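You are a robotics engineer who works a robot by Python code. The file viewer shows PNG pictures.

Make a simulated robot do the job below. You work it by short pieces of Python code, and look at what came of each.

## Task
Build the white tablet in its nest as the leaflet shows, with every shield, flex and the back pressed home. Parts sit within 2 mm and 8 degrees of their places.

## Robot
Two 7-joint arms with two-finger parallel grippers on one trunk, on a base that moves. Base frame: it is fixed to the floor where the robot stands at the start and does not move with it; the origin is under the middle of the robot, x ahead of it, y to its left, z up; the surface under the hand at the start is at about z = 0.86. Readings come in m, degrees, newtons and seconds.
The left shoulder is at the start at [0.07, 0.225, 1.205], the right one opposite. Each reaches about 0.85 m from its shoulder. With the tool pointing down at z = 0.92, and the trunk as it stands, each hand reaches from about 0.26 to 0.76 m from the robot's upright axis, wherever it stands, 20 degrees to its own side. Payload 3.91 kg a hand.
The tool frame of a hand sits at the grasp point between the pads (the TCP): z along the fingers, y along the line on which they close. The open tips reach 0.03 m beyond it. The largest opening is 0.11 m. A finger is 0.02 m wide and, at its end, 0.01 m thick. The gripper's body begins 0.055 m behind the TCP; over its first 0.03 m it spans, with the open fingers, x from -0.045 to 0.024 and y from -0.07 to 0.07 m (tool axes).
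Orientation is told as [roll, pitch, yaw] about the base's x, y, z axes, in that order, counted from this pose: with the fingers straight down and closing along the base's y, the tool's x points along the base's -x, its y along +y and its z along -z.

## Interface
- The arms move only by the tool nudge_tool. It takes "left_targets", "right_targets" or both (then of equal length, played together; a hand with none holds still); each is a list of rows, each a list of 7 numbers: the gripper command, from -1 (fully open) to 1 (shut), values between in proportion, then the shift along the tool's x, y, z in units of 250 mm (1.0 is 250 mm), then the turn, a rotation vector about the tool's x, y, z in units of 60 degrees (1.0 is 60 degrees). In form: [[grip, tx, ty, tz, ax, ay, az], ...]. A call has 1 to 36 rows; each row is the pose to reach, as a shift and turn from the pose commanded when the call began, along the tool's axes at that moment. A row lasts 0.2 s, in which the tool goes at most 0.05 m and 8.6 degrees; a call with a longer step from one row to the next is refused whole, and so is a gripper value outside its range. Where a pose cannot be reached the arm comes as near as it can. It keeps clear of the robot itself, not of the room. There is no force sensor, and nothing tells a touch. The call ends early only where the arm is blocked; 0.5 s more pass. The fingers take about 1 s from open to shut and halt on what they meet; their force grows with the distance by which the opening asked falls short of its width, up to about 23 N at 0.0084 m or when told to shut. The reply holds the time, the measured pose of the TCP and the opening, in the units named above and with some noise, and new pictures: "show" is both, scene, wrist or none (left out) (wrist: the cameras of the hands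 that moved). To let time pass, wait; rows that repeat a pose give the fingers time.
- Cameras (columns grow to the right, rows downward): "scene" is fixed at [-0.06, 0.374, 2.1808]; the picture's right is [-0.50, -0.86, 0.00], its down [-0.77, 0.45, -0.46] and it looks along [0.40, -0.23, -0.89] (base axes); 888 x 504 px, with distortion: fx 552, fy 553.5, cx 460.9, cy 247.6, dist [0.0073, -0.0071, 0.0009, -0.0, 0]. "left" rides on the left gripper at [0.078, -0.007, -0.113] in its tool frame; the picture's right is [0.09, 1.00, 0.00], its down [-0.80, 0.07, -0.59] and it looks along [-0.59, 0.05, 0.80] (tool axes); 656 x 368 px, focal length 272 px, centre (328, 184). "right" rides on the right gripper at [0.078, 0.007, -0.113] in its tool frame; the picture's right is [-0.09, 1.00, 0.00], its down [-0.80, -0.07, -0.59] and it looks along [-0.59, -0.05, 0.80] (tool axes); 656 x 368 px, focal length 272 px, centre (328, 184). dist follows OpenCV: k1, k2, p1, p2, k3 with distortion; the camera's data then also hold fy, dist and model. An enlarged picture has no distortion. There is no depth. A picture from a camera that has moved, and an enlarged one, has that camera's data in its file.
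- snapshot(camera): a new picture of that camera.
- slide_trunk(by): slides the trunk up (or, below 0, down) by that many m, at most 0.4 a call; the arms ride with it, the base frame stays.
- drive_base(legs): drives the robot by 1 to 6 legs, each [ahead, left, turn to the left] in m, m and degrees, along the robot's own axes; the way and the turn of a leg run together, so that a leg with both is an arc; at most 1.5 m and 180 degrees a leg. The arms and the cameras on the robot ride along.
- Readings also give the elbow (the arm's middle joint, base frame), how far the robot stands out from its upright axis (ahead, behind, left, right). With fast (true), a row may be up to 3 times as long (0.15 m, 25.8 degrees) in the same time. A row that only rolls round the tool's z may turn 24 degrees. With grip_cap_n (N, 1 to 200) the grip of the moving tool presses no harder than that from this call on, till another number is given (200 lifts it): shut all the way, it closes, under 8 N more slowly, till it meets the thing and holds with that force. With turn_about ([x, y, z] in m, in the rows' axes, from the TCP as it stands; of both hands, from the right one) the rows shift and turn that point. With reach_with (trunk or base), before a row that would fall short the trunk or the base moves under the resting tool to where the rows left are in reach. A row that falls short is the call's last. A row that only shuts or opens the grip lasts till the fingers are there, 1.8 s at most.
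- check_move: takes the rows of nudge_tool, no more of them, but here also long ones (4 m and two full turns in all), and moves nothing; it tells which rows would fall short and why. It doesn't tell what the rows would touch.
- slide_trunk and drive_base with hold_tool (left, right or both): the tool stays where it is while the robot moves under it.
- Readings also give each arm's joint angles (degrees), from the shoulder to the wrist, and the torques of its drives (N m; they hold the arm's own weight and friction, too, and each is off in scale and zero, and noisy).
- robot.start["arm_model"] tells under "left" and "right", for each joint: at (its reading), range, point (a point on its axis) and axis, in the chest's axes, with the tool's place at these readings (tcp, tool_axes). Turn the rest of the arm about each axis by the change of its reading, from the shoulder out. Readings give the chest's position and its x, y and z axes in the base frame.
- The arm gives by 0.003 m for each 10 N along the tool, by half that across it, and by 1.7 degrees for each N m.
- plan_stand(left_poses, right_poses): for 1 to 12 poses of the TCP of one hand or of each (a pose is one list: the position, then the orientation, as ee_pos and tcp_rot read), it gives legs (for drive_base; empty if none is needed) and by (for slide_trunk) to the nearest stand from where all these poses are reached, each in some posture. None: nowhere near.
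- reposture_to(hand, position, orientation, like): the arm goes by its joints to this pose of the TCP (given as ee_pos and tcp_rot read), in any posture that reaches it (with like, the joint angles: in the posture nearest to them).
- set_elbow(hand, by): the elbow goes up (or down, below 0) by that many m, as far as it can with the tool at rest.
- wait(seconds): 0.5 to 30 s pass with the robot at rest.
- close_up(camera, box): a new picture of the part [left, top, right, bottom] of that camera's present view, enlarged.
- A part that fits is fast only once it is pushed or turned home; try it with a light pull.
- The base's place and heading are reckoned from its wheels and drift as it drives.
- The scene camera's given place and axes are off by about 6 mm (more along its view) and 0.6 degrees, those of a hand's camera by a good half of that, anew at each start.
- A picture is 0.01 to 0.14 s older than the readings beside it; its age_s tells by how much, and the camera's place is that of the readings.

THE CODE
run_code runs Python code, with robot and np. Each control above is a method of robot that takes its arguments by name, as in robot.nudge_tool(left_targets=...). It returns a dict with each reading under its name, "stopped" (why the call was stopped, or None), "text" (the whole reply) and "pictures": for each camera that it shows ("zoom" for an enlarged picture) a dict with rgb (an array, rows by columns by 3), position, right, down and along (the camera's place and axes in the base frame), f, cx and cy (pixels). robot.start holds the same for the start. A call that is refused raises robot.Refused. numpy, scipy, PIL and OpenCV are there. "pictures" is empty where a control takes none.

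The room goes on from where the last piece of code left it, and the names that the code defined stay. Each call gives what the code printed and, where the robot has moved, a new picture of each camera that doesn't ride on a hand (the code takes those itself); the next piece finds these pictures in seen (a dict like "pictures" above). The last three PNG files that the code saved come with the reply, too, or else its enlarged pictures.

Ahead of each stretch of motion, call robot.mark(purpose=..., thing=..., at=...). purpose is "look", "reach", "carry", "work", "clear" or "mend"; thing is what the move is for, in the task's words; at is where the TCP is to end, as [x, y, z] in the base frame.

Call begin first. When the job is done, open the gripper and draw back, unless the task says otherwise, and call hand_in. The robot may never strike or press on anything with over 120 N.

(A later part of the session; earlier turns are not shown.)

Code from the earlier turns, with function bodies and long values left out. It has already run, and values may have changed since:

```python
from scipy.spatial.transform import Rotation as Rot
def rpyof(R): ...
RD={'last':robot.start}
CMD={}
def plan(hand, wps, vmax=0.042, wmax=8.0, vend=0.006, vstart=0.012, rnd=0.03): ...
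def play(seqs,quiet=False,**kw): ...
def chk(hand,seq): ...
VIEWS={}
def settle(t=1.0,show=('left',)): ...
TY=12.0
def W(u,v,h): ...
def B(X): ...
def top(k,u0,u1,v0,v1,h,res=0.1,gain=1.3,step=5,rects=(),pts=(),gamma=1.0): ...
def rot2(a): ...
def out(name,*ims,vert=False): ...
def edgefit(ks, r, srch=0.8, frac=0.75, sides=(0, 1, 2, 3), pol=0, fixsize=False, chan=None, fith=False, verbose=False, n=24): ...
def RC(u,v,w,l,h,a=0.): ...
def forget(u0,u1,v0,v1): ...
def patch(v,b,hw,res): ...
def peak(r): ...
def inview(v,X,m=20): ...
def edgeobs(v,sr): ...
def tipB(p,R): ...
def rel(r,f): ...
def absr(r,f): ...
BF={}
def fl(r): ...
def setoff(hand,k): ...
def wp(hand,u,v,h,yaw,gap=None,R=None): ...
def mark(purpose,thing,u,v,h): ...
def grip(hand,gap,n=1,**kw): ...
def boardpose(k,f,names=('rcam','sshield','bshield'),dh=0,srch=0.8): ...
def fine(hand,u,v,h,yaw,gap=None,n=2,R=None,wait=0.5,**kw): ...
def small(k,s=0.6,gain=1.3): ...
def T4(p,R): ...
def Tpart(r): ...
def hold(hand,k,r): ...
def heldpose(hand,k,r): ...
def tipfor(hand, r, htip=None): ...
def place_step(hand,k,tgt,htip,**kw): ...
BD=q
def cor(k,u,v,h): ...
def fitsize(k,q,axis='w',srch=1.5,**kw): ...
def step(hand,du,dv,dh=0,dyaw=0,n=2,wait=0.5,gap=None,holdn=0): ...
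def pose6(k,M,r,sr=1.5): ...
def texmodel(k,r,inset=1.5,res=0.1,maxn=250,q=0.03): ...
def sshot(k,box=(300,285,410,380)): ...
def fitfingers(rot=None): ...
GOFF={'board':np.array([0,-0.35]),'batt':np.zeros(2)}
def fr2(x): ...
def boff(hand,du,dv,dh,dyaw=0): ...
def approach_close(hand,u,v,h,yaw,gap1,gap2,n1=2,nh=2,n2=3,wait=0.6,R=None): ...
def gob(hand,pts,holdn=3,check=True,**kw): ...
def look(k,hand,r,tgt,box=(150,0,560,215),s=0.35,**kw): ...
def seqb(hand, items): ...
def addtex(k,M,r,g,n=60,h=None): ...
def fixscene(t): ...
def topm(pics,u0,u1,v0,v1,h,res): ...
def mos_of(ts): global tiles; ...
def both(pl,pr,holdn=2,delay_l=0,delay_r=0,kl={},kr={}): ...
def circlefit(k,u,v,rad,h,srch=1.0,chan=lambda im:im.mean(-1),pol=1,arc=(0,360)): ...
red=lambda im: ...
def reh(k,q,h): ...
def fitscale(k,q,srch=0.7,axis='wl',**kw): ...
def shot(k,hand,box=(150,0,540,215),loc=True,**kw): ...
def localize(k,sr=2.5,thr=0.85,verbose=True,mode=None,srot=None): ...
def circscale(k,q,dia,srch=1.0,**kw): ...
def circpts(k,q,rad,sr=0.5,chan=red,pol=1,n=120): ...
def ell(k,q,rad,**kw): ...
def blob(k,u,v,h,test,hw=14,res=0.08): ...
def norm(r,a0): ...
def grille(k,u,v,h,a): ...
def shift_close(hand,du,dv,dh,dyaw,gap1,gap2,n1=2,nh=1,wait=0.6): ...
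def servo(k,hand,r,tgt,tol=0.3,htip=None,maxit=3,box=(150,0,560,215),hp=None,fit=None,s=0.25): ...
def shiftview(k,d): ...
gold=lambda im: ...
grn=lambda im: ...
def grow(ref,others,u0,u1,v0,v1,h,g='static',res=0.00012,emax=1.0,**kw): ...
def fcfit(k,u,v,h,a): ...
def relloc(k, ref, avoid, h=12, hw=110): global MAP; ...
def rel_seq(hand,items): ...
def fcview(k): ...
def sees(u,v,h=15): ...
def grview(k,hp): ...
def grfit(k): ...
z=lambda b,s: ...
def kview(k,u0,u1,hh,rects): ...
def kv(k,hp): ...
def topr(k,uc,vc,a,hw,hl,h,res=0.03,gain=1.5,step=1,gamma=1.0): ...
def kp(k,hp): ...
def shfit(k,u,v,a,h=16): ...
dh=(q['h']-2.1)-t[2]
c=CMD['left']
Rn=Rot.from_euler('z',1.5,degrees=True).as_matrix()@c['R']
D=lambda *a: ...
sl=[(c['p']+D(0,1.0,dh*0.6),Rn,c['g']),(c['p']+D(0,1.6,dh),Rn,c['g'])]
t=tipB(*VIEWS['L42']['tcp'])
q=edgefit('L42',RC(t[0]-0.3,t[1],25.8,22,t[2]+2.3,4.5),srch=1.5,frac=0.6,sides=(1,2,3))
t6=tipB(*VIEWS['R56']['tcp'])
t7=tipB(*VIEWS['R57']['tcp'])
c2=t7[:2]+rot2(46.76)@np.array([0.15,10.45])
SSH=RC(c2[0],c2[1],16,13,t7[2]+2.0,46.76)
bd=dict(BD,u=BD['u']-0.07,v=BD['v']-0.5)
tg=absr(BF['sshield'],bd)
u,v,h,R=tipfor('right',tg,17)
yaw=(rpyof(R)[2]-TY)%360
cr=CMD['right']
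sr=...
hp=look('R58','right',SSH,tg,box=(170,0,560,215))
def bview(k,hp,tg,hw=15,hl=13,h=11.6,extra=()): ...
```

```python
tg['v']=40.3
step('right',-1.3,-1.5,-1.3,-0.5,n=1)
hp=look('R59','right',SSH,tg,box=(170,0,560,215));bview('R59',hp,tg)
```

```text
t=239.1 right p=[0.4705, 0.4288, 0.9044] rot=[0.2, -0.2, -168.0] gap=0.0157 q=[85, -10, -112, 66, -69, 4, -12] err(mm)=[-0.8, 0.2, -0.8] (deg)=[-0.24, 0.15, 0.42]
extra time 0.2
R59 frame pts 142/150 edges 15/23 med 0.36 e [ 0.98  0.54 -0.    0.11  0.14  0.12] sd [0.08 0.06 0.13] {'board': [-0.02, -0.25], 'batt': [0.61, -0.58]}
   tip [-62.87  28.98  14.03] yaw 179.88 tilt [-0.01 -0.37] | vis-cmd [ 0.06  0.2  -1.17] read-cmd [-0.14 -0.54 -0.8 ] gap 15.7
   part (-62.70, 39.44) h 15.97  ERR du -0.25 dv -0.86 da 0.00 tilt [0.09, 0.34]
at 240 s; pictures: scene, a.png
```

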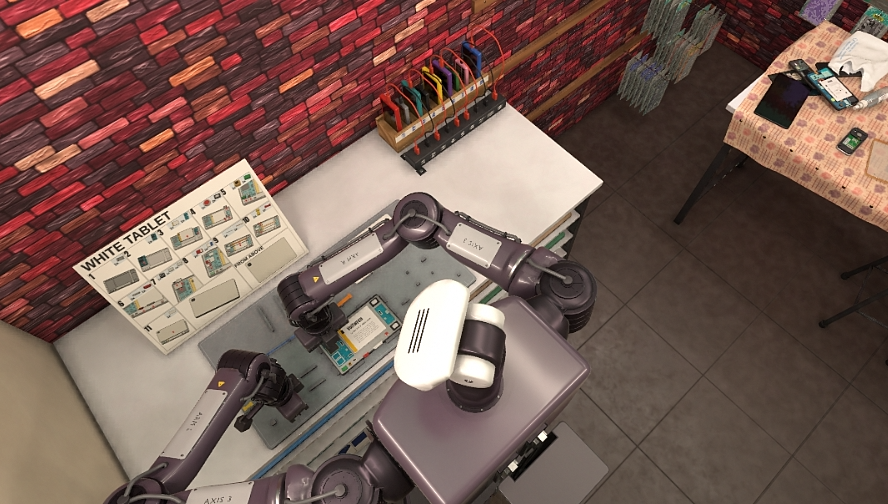

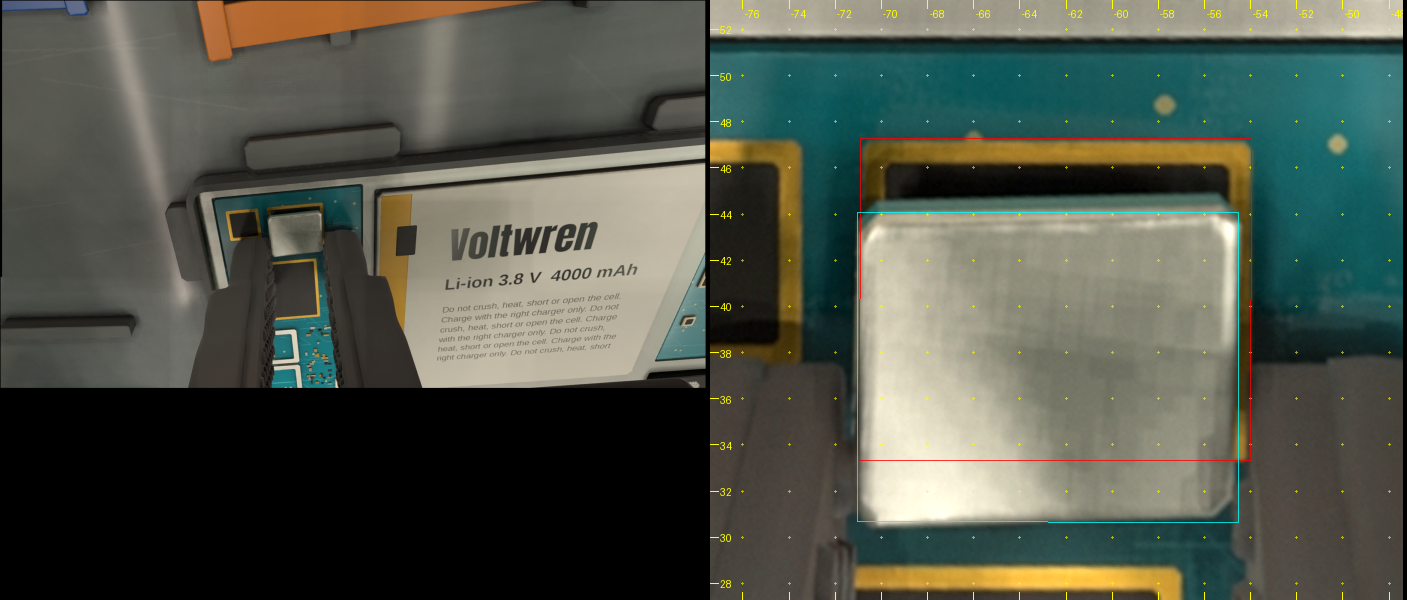

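```python
play({'right':rel_seq('right',[(0.25,0.8,-0.8,None),(0.25,0.8,-0.8,21)])});settle(0.6,())
shot('R60','right',(170,0,560,215))
q=edgefit('R60',RC(-62.4,40.15,16,12.8,12.8,0),srch=1.5,frac=0.6,sides=(0,1,3));print(q)
bview('R60',q,dict(tg,v=40.15))
```

```text
t=240.6 right p=[0.4711, 0.4293, 0.9043] rot=[-0.2, 0.0, -168.1] gap=0.0205 q=[85, -10, -112, 66, -68, 3, -12] err(mm)=[-1.0, 0.8, -0.1] (deg)=[0.2, 0.04, 0.32]
R60 frame pts 141/148 edges 15/18 med 0.31 e [-0.21 -1.44  0.02  0.1   0.14  0.06] sd [0.09 0.08 0.13] {'board': [-0.12, -0.26], 'batt': [0.51, -0.54]}
   tip [-63.8   30.06  13.4 ] yaw 179.86 tilt [-0.39 -0.14] | vis-cmd [-0.93  0.36 -1.  ] read-cmd [-1.02 -0.9  -0.1 ] gap 20.5
{'u': -63.68, 'v': 40.37, 'w': 16.03, 'l': 12.77, 'a': -0.57, 'h': 12.8, 'q': '0.02/[24, 24, 0, 24]'}
at 241 s; pictures: scene, a.png
```

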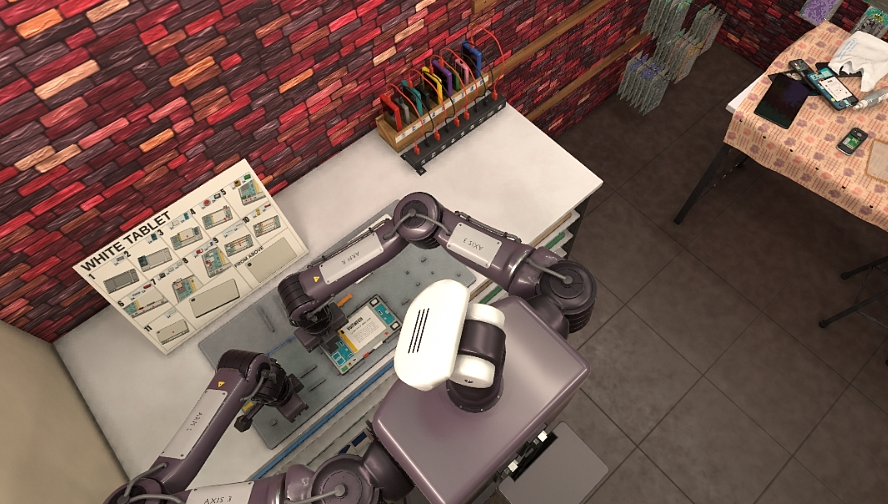

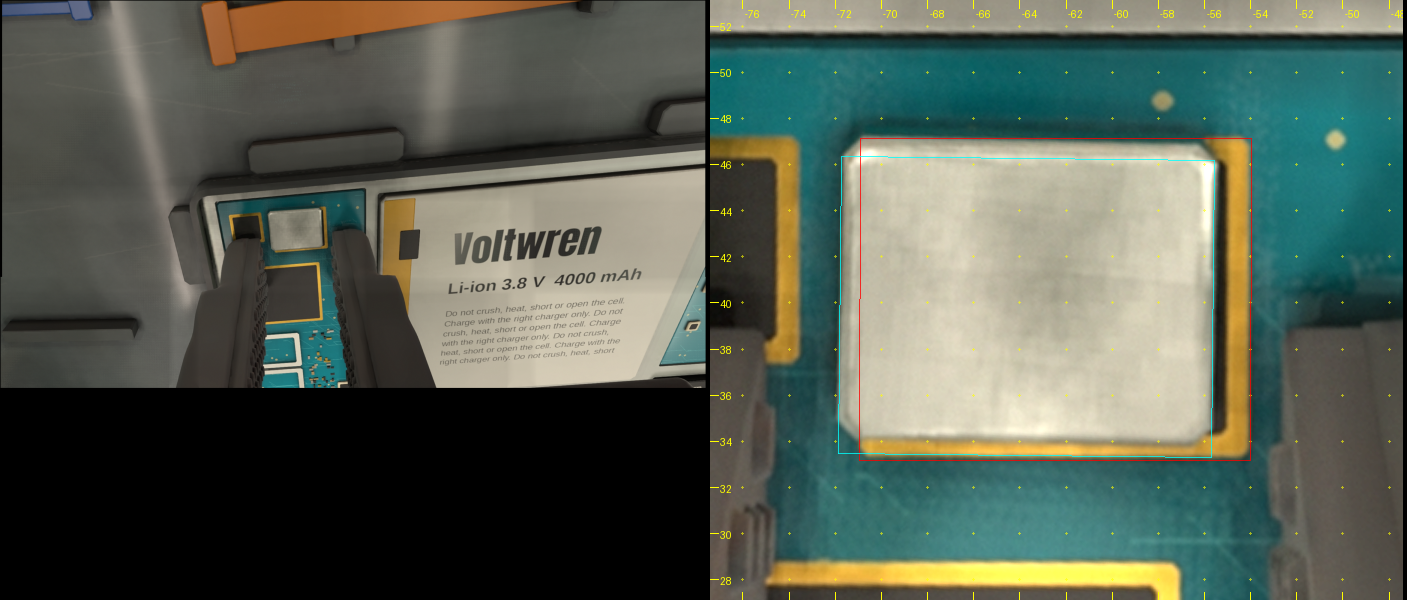

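```python
mark('work','small shield',-62.45,40.15,13)
boff('right',-0.4,0.3,-1.0,0)
seq=seqb('right',[(-63.7,31,16.8,180,20,1),(-63.7,40.9,17,180,0,2),(-63.7,40.9,14.6,180,0,2)])
play({'right':seq});settle(0.5,())
shot('R61','right',(170,0,560,215));out('a',small('R61',0.4,1.1))
```

```text
t=242.7 right p=[0.4812, 0.4315, 0.9065] rot=[-0.1, -0.1, -168.1] gap=0.0000 q=[85, -10, -112, 64, -68, 4, -14] err(mm)=[-1.4, 0.1, 0.9] (deg)=[0.08, 0.12, -0.1]
R61 frame pts 100/101 edges 23/23 med 0.21 e [ 0.2  -0.36 -0.33  0.08  0.06  0.18] sd [0.09 0.06 0.14] {'board': [-0.07, -0.43], 'batt': [0.48, -0.4]}
   tip [-63.14  39.88  14.92] yaw 179.96 tilt [-0.25 -0.13] | vis-cmd [ 0.29 -0.65 -0.68] read-cmd [-0.3  -1.22  0.9 ] gap 0.0
at 243 s; pictures: scene, a.png
```

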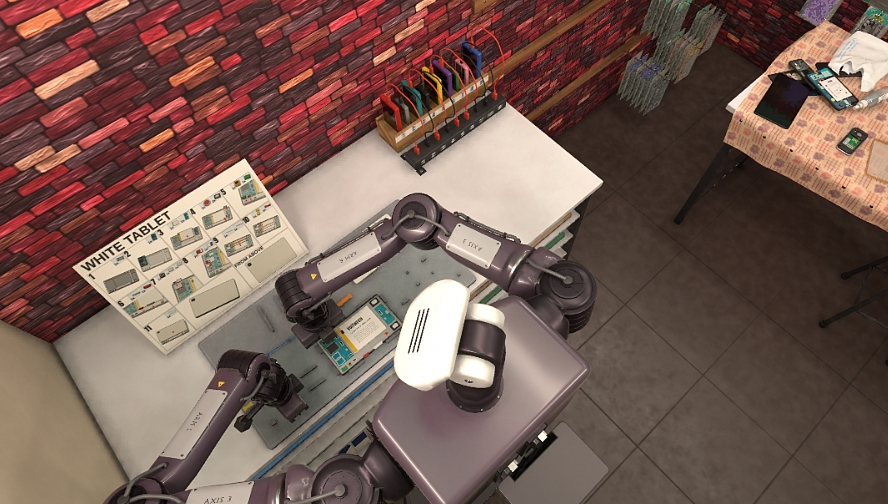

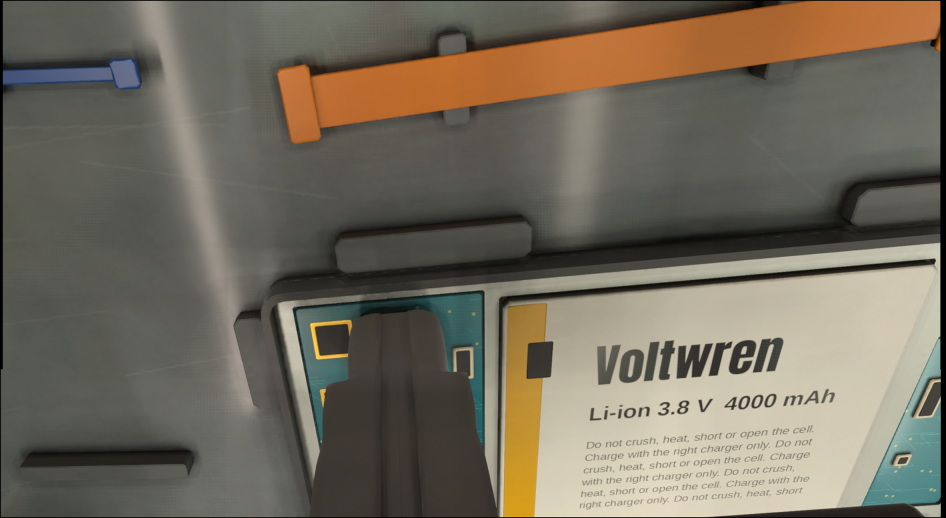

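```python
step('right',0,0,-2.2,0,n=1,wait=0)
shot('R62','right',(170,0,560,215))
step('right',1.5,-0.85,0,0,n=1,wait=0)
shot('R63','right',(170,0,560,215));out('a',small('R63',0.3,1.1))
```

```text
t=243.7 right p=[0.4809, 0.4323, 0.9042] rot=[-0.1, -0.1, -168.2] gap=0.0000 q=[85, -10, -112, 63, -68, 4, -14] err(mm)=[-1.7, 0.9, 0.8] (deg)=[0.08, 0.12, -0.2]
extra time 0.3
R62 frame pts 98/99 edges 22/23 med 0.20 e [-0.72  1.07 -0.18  0.08  0.05  0.11] sd [0.09 0.06 0.14] {'board': [-0.05, -0.41], 'batt': [0.5, -0.44]}
   tip [-64.2   39.76  13.13] yaw 179.94 tilt [-0.28 -0.17] | vis-cmd [-0.75 -0.74 -0.27] read-cmd [-1.26 -1.42  0.8 ] gap 0.0
t=245.8 right p=[0.4801, 0.4307, 0.9047] rot=[-0.2, -0.1, -168.1] gap=0.0000 q=[85, -10, -112, 64, -68, 4, -14] err(mm)=[-1.9, 1.0, 1.3] (deg)=[0.17, 0.14, -0.1]
extra time 1.9
R63 frame pts 101/102 edges 23/23 med 0.22 e [ 0.19  0.59 -1.61  0.1   0.06  0.18] sd [0.09 0.06 0.14] {'board': [-0.06, -0.4], 'batt': [0.48, -0.42]}
   tip [-63.16  38.96  13.23] yaw 179.95 tilt [-0.25 -0.13] | vis-cmd [-1.23 -0.72 -0.17] read-cmd [-1.37 -1.69  1.3 ] gap 0.0
at 252 s; pictures: scene, a.png
```

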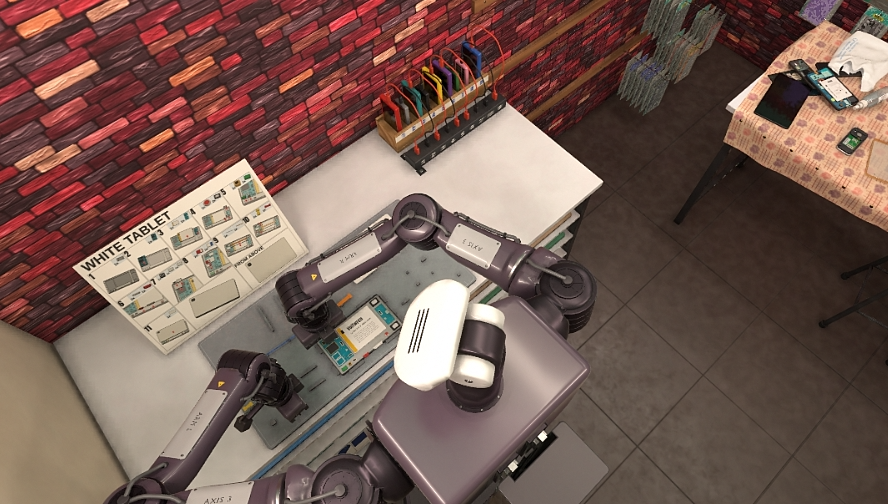

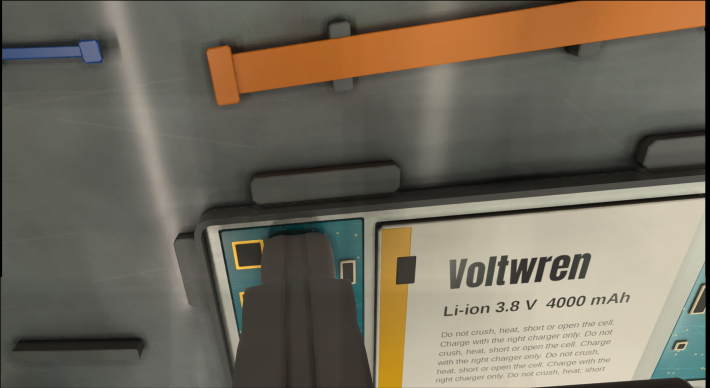

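```python
def press(hand,d,n=2,hold=2):
    r=play({hand:rel_seq(hand,[(0,0,-d*(i+1)/n,None) for i in range(n)]+[(0,0,-d,None)]*hold)});print(r[hand+'_joint torques']);return r
print(RD['last']['right_joint torques'])
press('right',5.2)
shot('R64','right',(170,0,560,215))
play({'right':rel_seq('right',[(0,0,5.5,None),(0,0,9,None),(0,-1,14,23)])});settle(0.5,())
shot('R65','right',(170,0,560,215))
q=edgefit('R65',RC(-62.4,40.15,16,12.8,12.8,0),srch=1.5,frac=0.6,sides=(0,1,3));print(q)
bview('R65',q,dict(tg,v=40.15))
```

```text
[17.37, -0.85, 6.92, -0.71, -0.05, -0.03, 0.07]
t=253.0 right p=[0.4813, 0.4312, 0.9032] rot=[-0.2, 0.0, -168.2] gap=0.0000 q=[85, -10, -112, 63, -68, 4, -14] err(mm)=[-0.7, 1.5, 5.0] (deg)=[0.2, 0.04, -0.2]
[14.34, -1.35, 4.53, -1.22, 0.01, -0.08, 0.03]
R64 frame pts 101/101 edges 17/23 med 0.19 e [ 0.62 -0.15  0.25  0.08  0.05  0.07] sd [0.11 0.06 0.13] {'board': [0.0, 0.02], 'batt': [0.48, -0.58]}
   tip [-62.82  39.48  12.57] yaw 179.95 tilt [-0.34 -0.09] | vis-cmd [-0.84 -0.22  4.36] read-cmd [-1.61 -0.41  5.  ] gap 0.0
t=255.1 right p=[0.4808, 0.4312, 0.9124] rot=[0.0, -0.3, -168.1] gap=0.0230 q=[86, -10, -111, 65, -69, 4, -13] err(mm)=[-0.3, 1.7, 0.2] (deg)=[-0.06, 0.29, -0.1]
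R65 frame pts 145/147 edges 13/24 med 0.24 e [0.03 0.72 0.43 0.16 0.14 0.12] sd [0.1  0.11 0.15] {'board': [0.08, 0.15], 'batt': [0.35, -0.7]}
   tip [-63.61  37.91  21.77] yaw 179.93 tilt [-0.24 -0.35] | vis-cmd [-1.69 -0.66 -0.43] read-cmd [-1.65 -0.11  0.3 ] gap 23.0
{'u': -62.54, 'v': 40.75, 'w': 16.31, 'l': 12.73, 'a': -0.85, 'h': 12.8, 'q': '0.02/[24, 24, 0, 24]'}
at 256 s; pictures: scene, a.png
```

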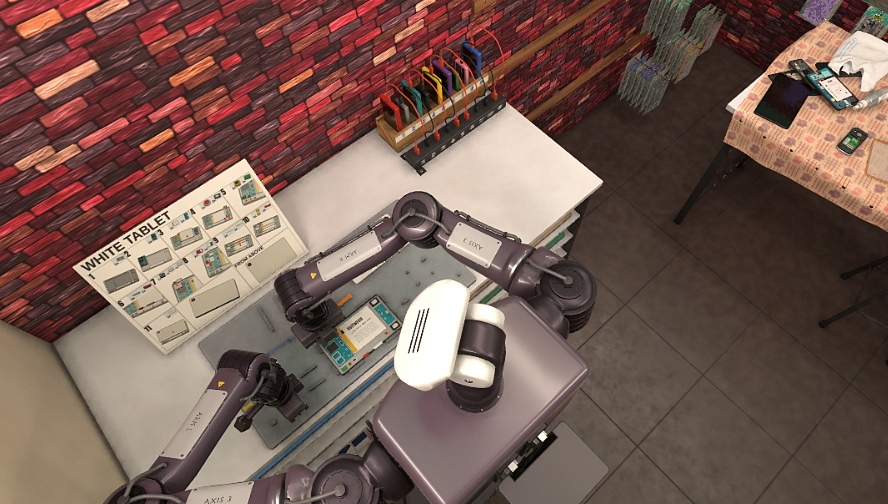

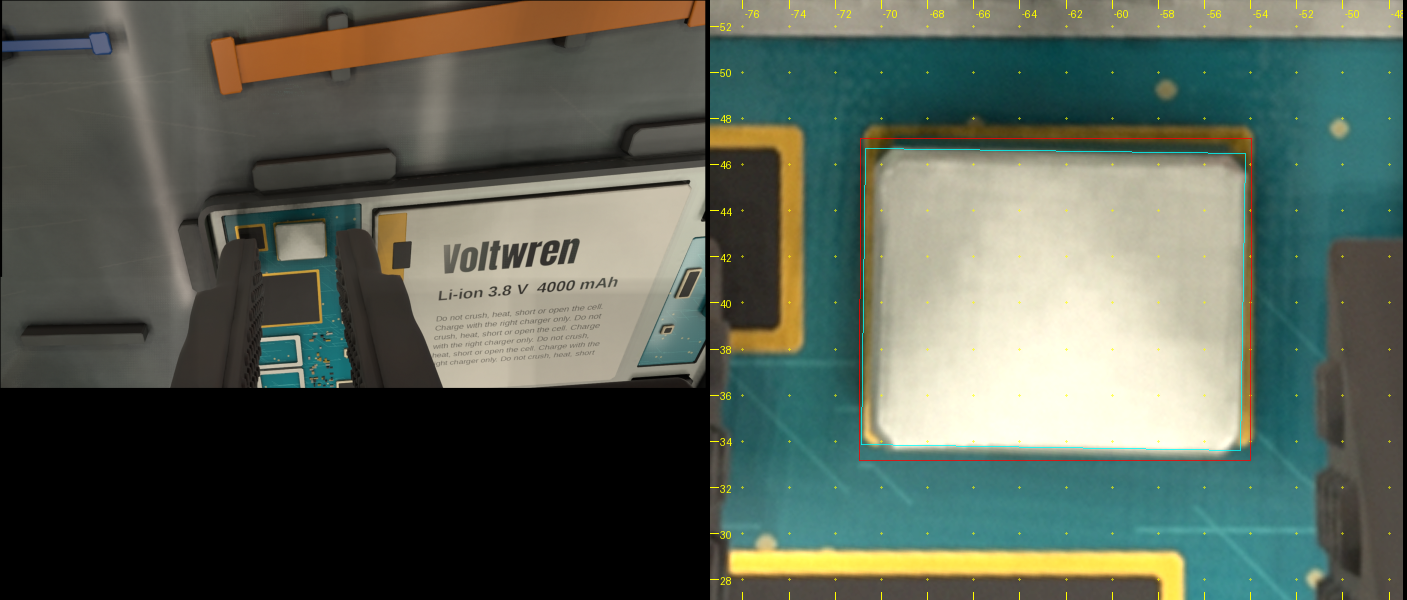

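```python
out('a',*[top(k,-74,-52,31,50,11.6,0.025,gain=1.25,step=1) for k in ('R60','R65')])
for k in ('R60','R65'): print(k,B(VIEWS[k]['position']),boardpose(k,dict(BD,v=BD['v']+VIEWS[k]['goff']['board'][1]),names=('rcam','cRed','bshield')))
```

```text
R60 [-60.21458712 104.48397029 151.49677763] {'u': -64.55, 'v': 9.48, 'w': 43.97, 'l': 83.97, 'a': 0.5, 'h': 11.59, 'q': '0.01/[24, 24, 24, 24]', 'scale': 0.9881, 'res': 0.34}
R65 [-60.48893243 112.83127777 159.61473364] {'u': -64.37, 'v': 9.92, 'w': 43.97, 'l': 83.97, 'a': 0.35, 'h': 11.59, 'q': '0.01/[24, 24, 24, 24]', 'scale': 0.9933, 'res': 0.23}
at 256 s; pictures: a.png
```

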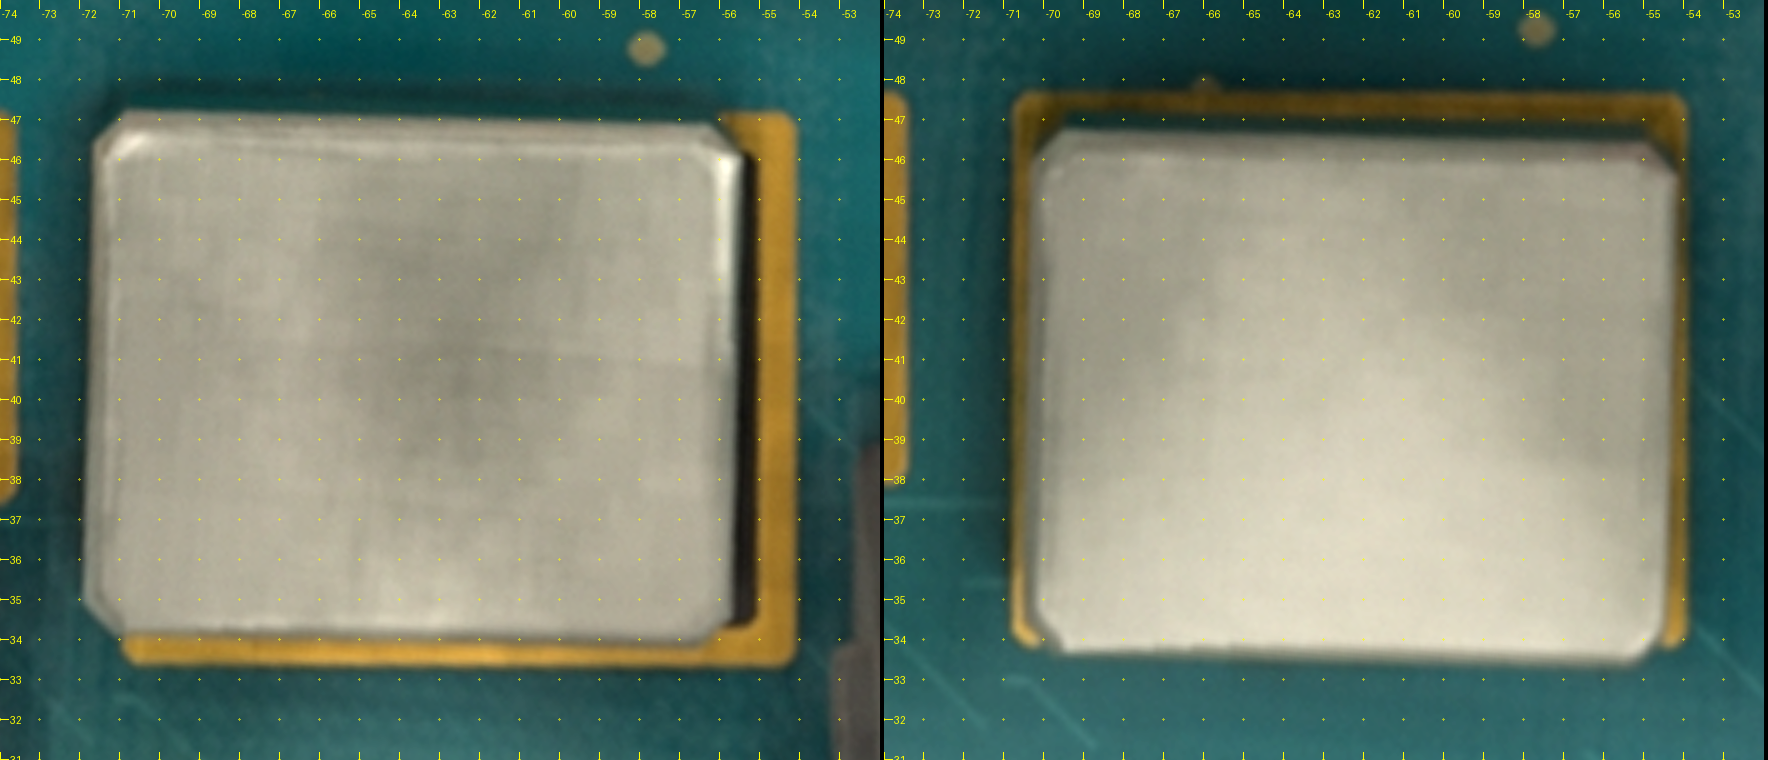

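```python
forget(-72,-52,31,50);GOFF['board']=np.array([0.03,0.1])
print(sees(283.7,167.8,10));print(sees(-297.5,36,10))
sshot('S7',(330,195,480,300))
out('a',top('S7',262,306,150,186,10,0.06,gain=1.3,step=2),top('S5',-320,-276,18,54,10,0.06,gain=1.3,step=2))
out('b',top('S7',55,320,90,245,15.8,0.18,gain=1.1,step=10))
out('c',z((2080,595,2340,690),5),z((1960,740,2130,920),6))
```

```text
[('R2', 395, [-246.0, -171.0, 259.0]), ('R1', 467, [-77.0, -185.0, 422.0]), ('S1', 1509, [-385.0, -672.0, 1296.0]), ('S0', 1509, [-385.0, -672.0, 1296.0])]
[('S1', 1417, [196.0, -540.0, 1296.0]), ('S0', 1417, [196.0, -540.0, 1296.0]), ('S5', 1417, [196.0, -540.0, 1296.0])]
at 256 s; pictures: a.png, b.png
```

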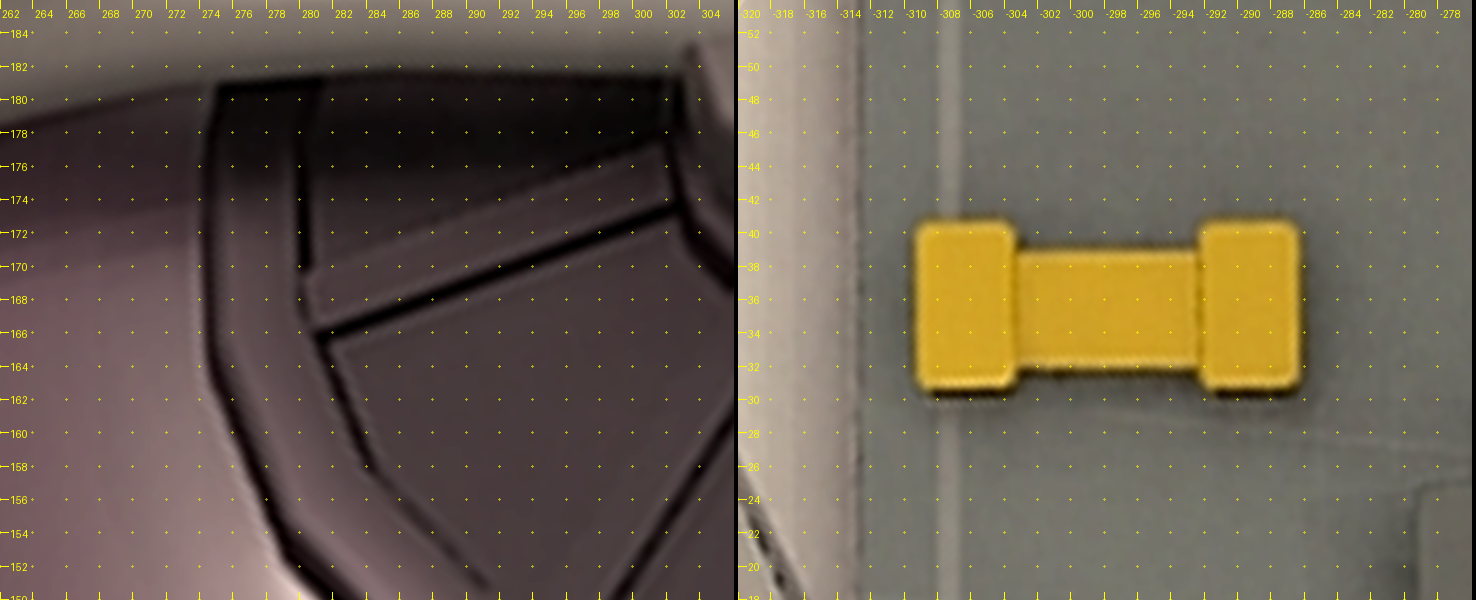

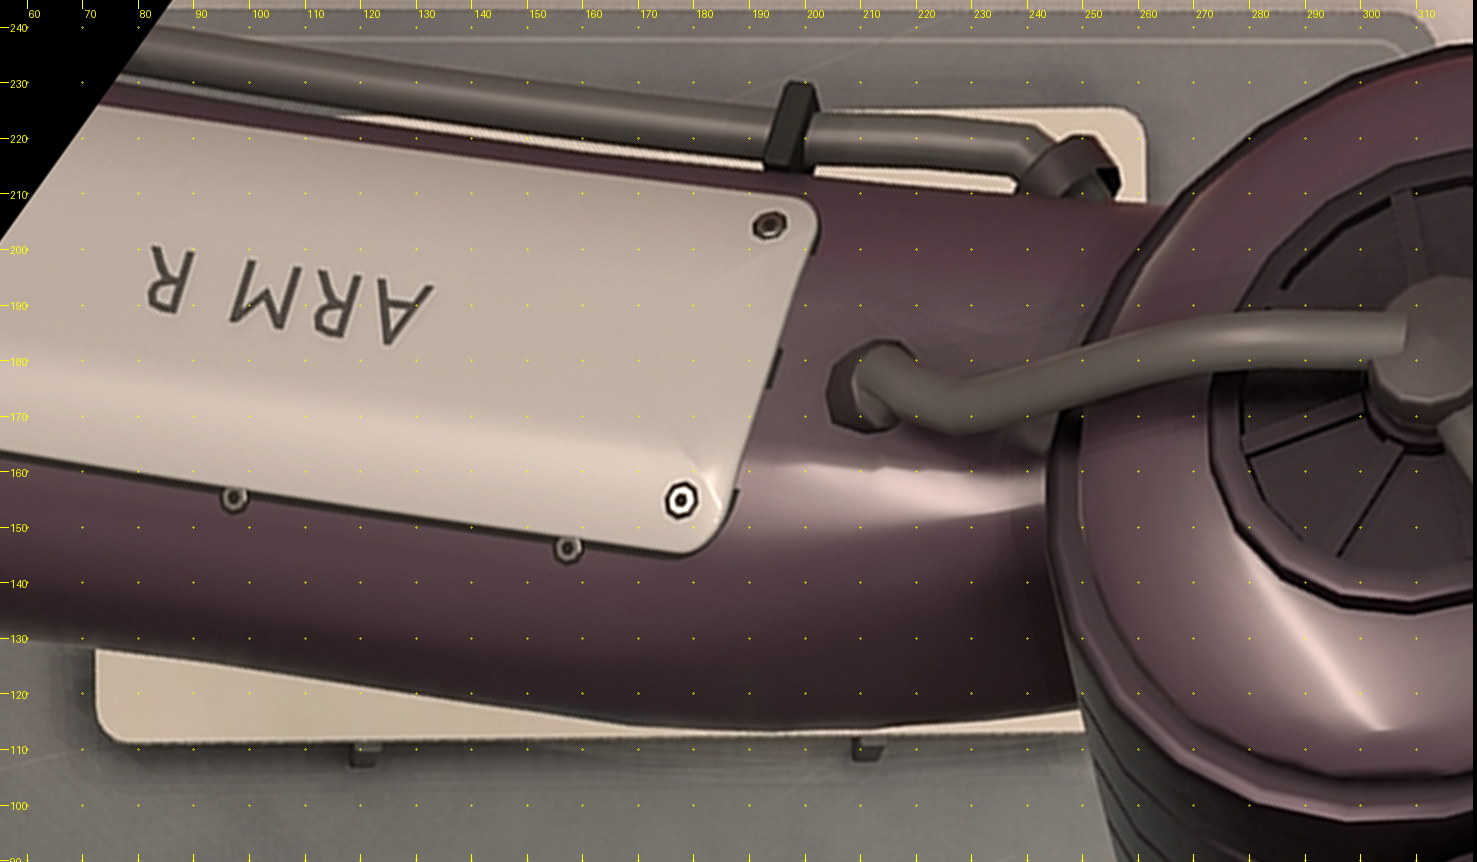

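```python
out('a',*[top(k,266,302,153,183,10,0.06,gain=1.3,step=2) for k in ('S0','R2','R1')])
out('b',z((2080,595,2340,690),5),z((1960,740,2130,920),6),vert=True)
```

```text
at 256 s; pictures: a.png, b.png
```

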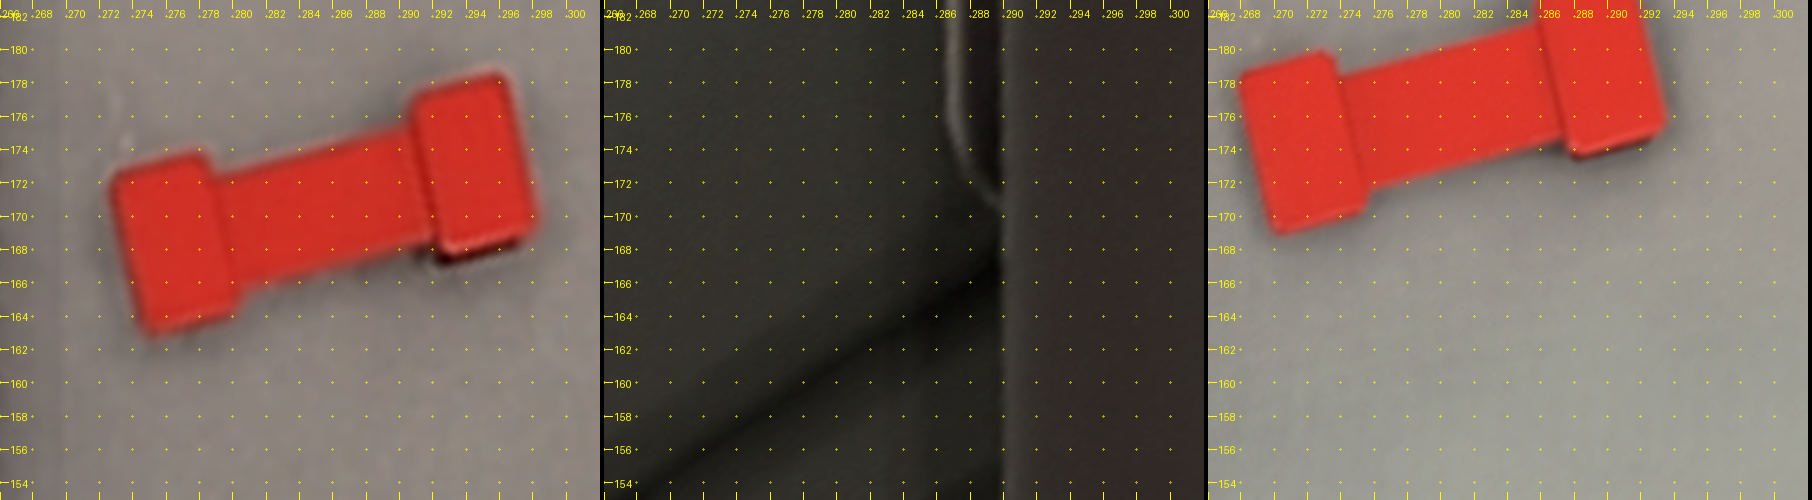

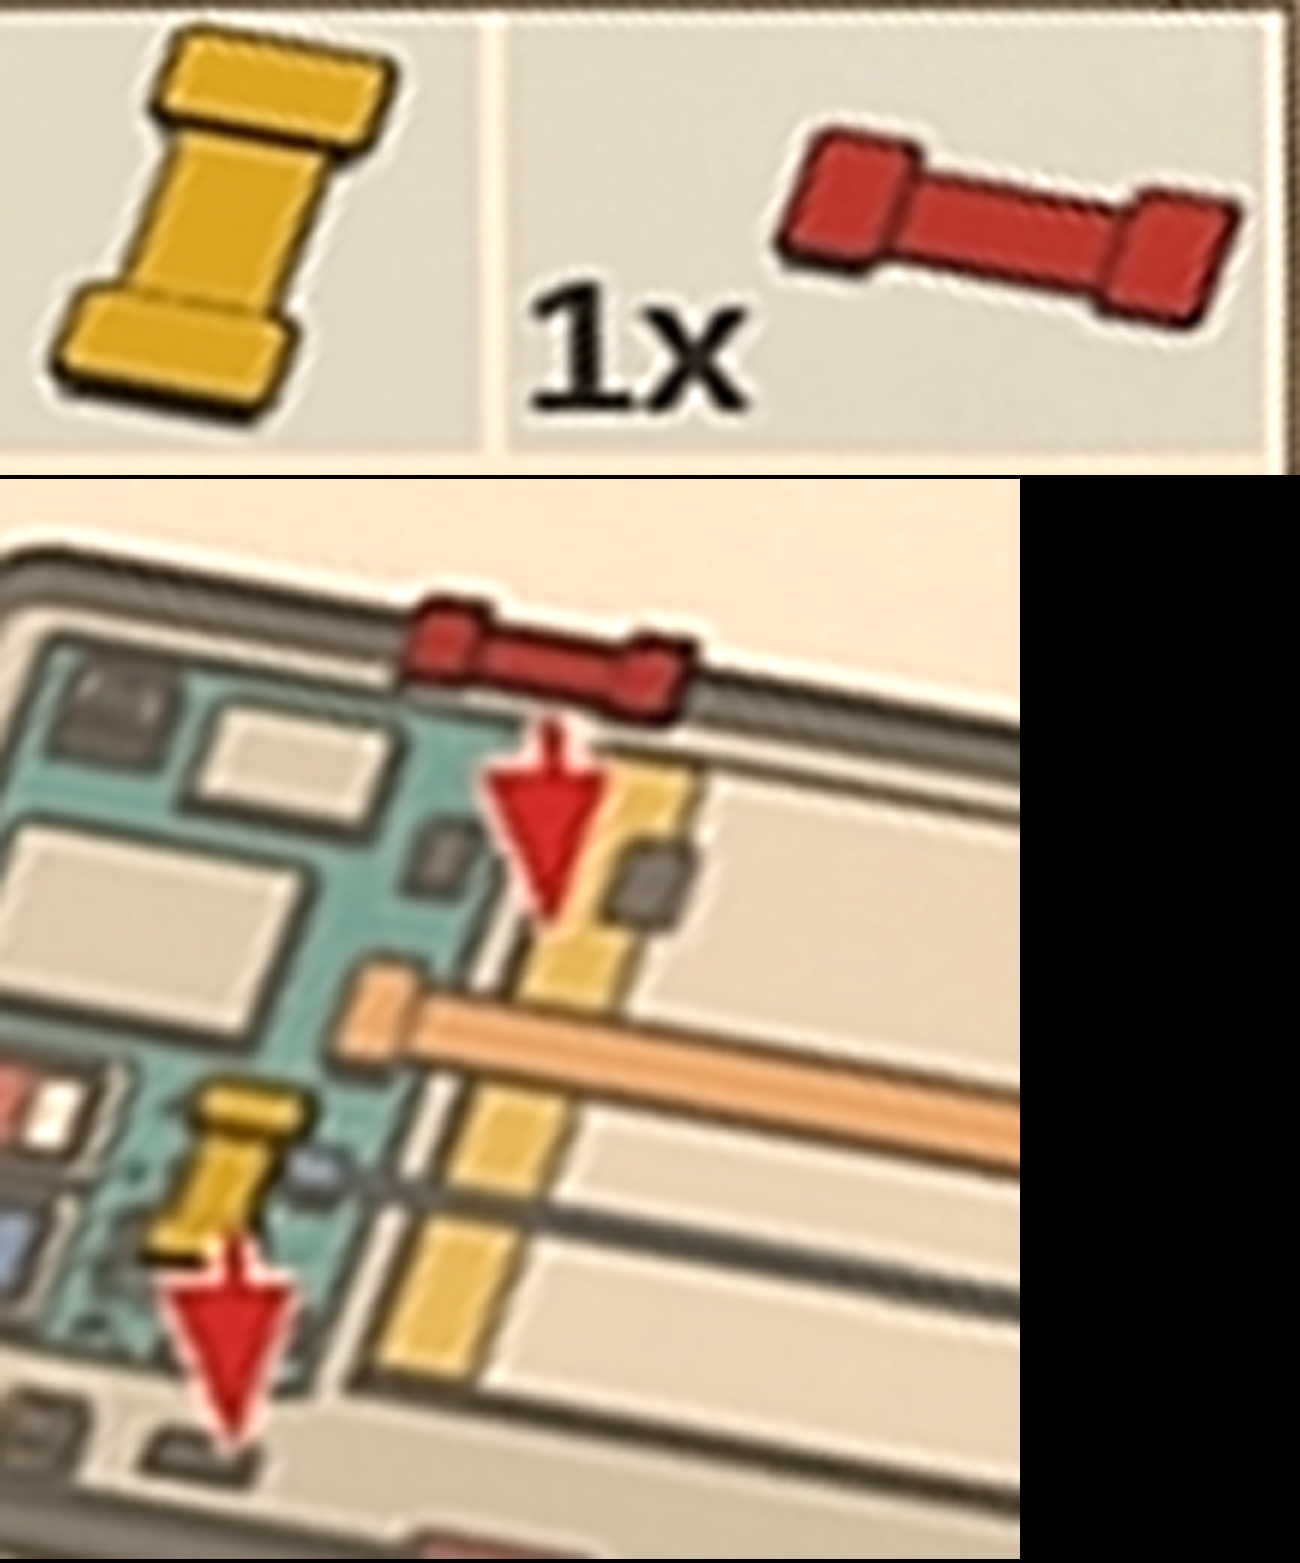

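```python
t=tipB(*VIEWS['L42']['tcp']);BSH=RC(-212.75,-37.85,26,22,t[2]+2.9,4.5);hold('left','L42',BSH)
bd=dict(BD,u=BD['u']+0.03,v=BD['v']+0.1);tg=absr(BF['bshield'],bd)
u,v,h,R=tipfor('left',tg,17);yaw=(rpyof(R)[2]-TY)%360;print(tg,u,v,yaw)
mark('carry','large shield',u,v,13.8)
cl=CMD['left'];cr=CMD['right'];boff('left',-0.3,0.8,0,0);boff('right',-0.8,-0.3,0,0)
sl=[(cl['p'],cl['R'],cl['g'])]*2+plan('left',[(cl['p']+[0,0,0.014],cl['R'],None)]+[wp('left',*p) for p in [(-203,-34,38,274),(u-3,v-1,38,yaw),(u,v,30,yaw),(u,v,17,yaw)]],vend=0.003,vstart=0.005,vmax=0.035)
sr=plan('right',[wp('right',*p) for p in [(-55,41,52,178,22),(291,170,52,105,18),(291,170,28,105,18)]],vend=0.005)
print(len(sl),len(sr),chk('right',sr))
play({'left':sl+[sl[-1]]*2,'right':sr+[sr[-1]]*2});settle(0.6,())
hp=look('L43','left',BSH,tg,box=(170,0,540,215));bview('L43',hp,tg,hw=20,hl=15)
shot('R66','right',(190,0,500,215),mode='static');out('b',small('R66',0.35,1),top('R66',266,304,153,185,10,0.05,gain=1.4,step=2))
```

```text
in tool [-1.13e+00  1.00e-02  2.71e+01]
{'u': np.float64(-70.39), 'v': np.float64(17.83), 'w': 26.93, 'l': 22.95, 'a': -0.12, 'h': 15.68, 'q': '0.02/[72, 71, 72, 72]'} -71.51606997548848 17.830763817674892 269.74041905275755
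11 13 every row is in reach
t=259.4 left p=[0.459, 0.4372, 0.9069] rot=[0.1, 0.0, -78.0] gap=0.0217 q=[86, 29, -111, 98, -67, -7, 68] err(mm)=[1.1, 3.0, -0.1] (deg)=[0.02, -0.1, 0.26]
t=259.4 right p=[0.6828, 0.11, 0.9178] rot=[0.3, -0.1, 117.0] gap=0.0190 q=[85, 30, -109, 59, -69, 7, 16] err(mm)=[-0.4, -1.0, -0.2] (deg)=[-0.05, 0.31, 0.0]
L43 frame pts 67/75 edges 24/24 med 0.40 e [0.55 0.4  0.03 0.   0.   0.05] sd [0.07 0.07 0.1 ] {'board': [0.33, 0.24]}
   tip [-72.14  19.68  16.74] yaw -90.12 tilt [0.12 0.08] | vis-cmd [-0.88  2.59 -0.26] read-cmd [-2.72  1.65 -0.1 ] gap 21.7
   part (-71.00, 19.68) h 19.64  ERR du -0.61 dv 1.85 da 0.14 tilt [0.14, -0.05]
R66 static pts 0/0 edges 0/0 med -1.00 e [0. 0. 0. 0. 0. 0.] sd [1. 1. 1.] {}
   tip [293.07 171.02  27.43] yaw 104.91 tilt [ 0.26 -0.19] | vis-cmd [ 1.33  0.88 -0.57] read-cmd [ 0.87 -0.64 -0.2 ] gap 19.0
at 260 s; pictures: scene, a.png, b.png
```

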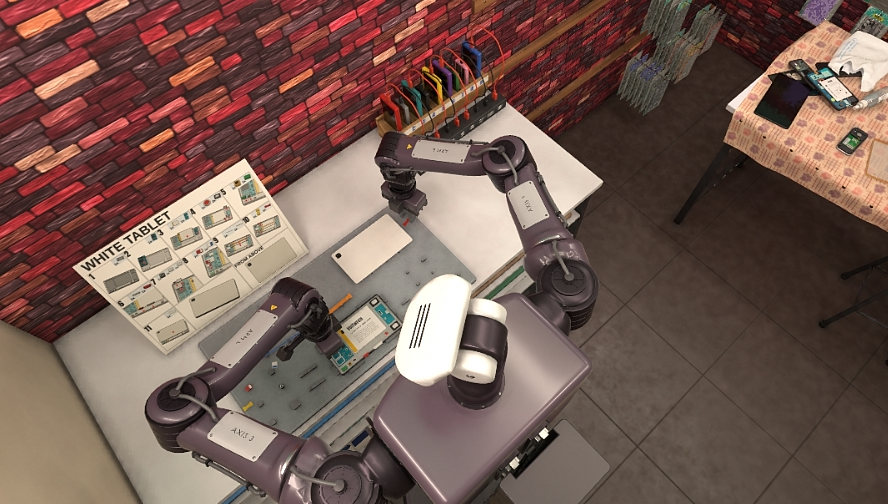

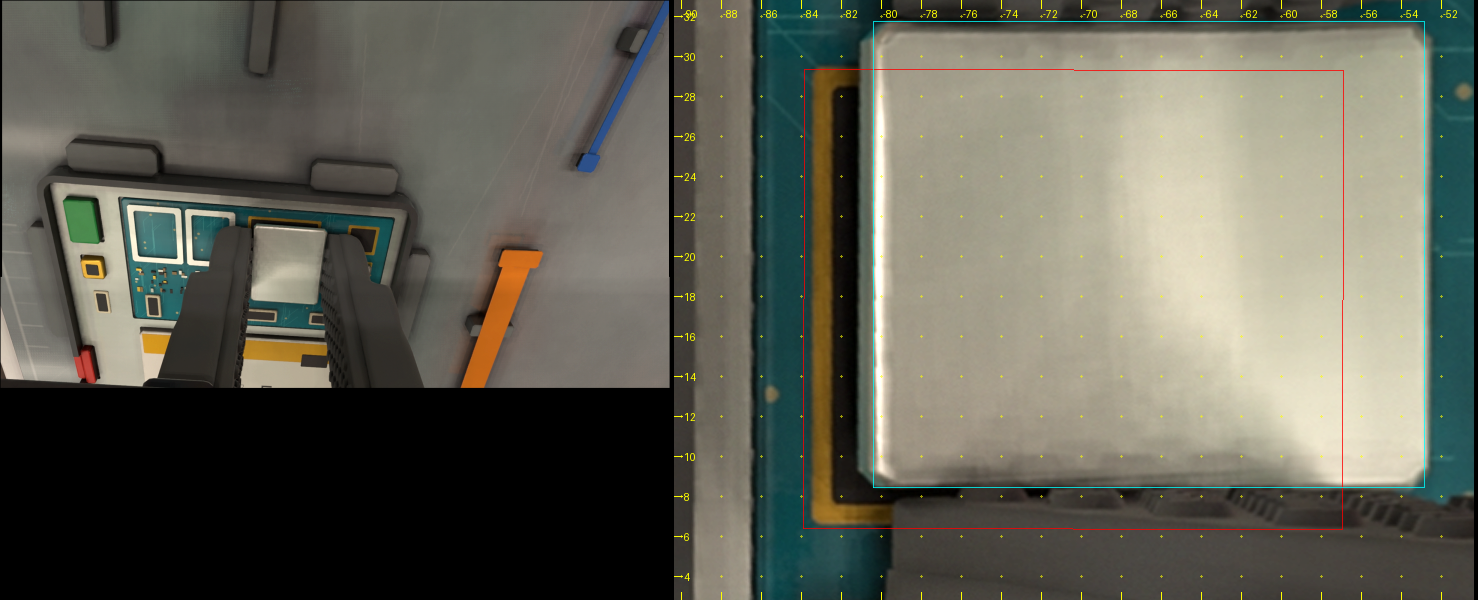

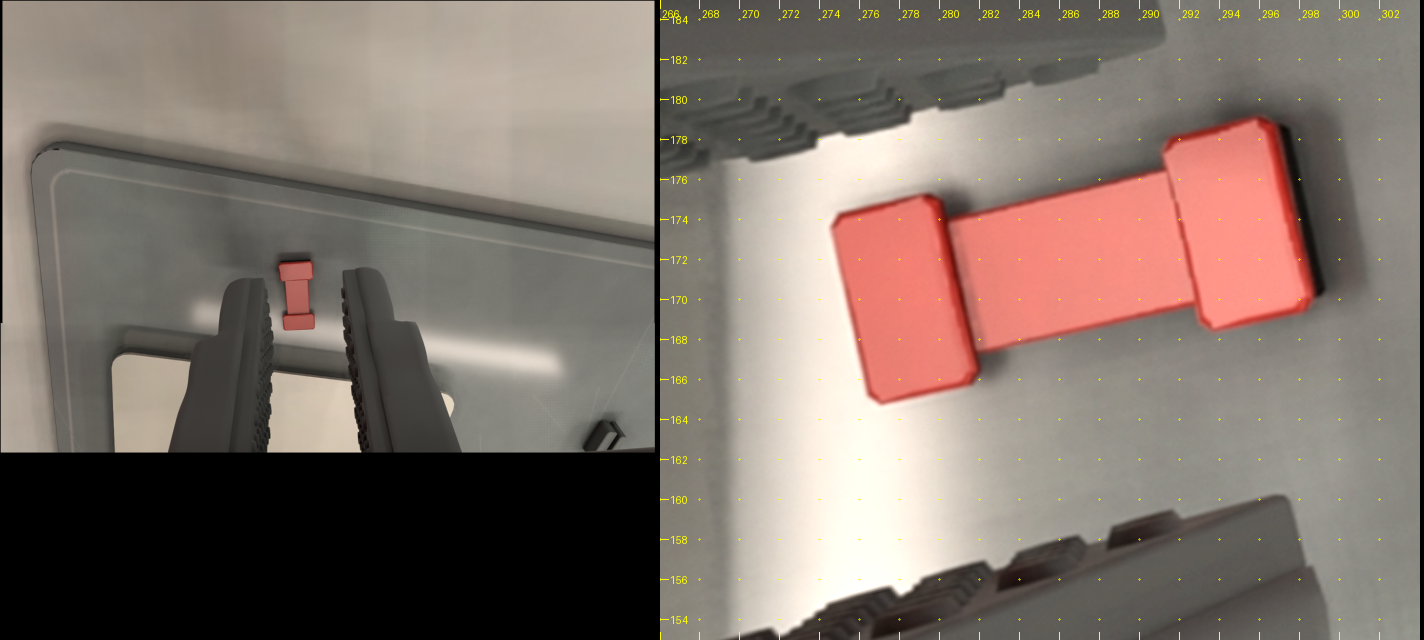

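```python
GOFF['board']=np.array([0.4,0.22]);tg=dict(tg,u=-69.95,v=18.0)
step('left',1.05,-1.65,-2.9,0,n=1)
hp=look('L44','left',BSH,tg,box=(170,0,540,215));bview('L44',hp,tg,hw=20,hl=15)
```

```text
t=260.7 left p=[0.4571, 0.4341, 0.9061] rot=[0.1, 0.0, -78.0] gap=0.0217 q=[85, 29, -111, 98, -67, -8, 68] err(mm)=[0.6, 1.3, 2.0] (deg)=[0.02, -0.1, 0.26]
extra time 0.5
L44 frame pts 67/77 edges 25/25 med 0.43 e [ 0.32  0.36  1.   -0.02  0.02 -0.02] sd [0.07 0.07 0.1 ] {'board': [0.35, 0.25]}
   tip [-71.01  17.58  14.47] yaw -90.09 tilt [0.22 0.11] | vis-cmd [-0.79  2.08  0.37] read-cmd [-1.15  2.64 -0.6 ] gap 21.7
   part (-69.88, 17.57) h 17.37  ERR du 0.07 dv -0.43 da 0.17 tilt [0.17, -0.16]
at 261 s; pictures: scene, a.png
```

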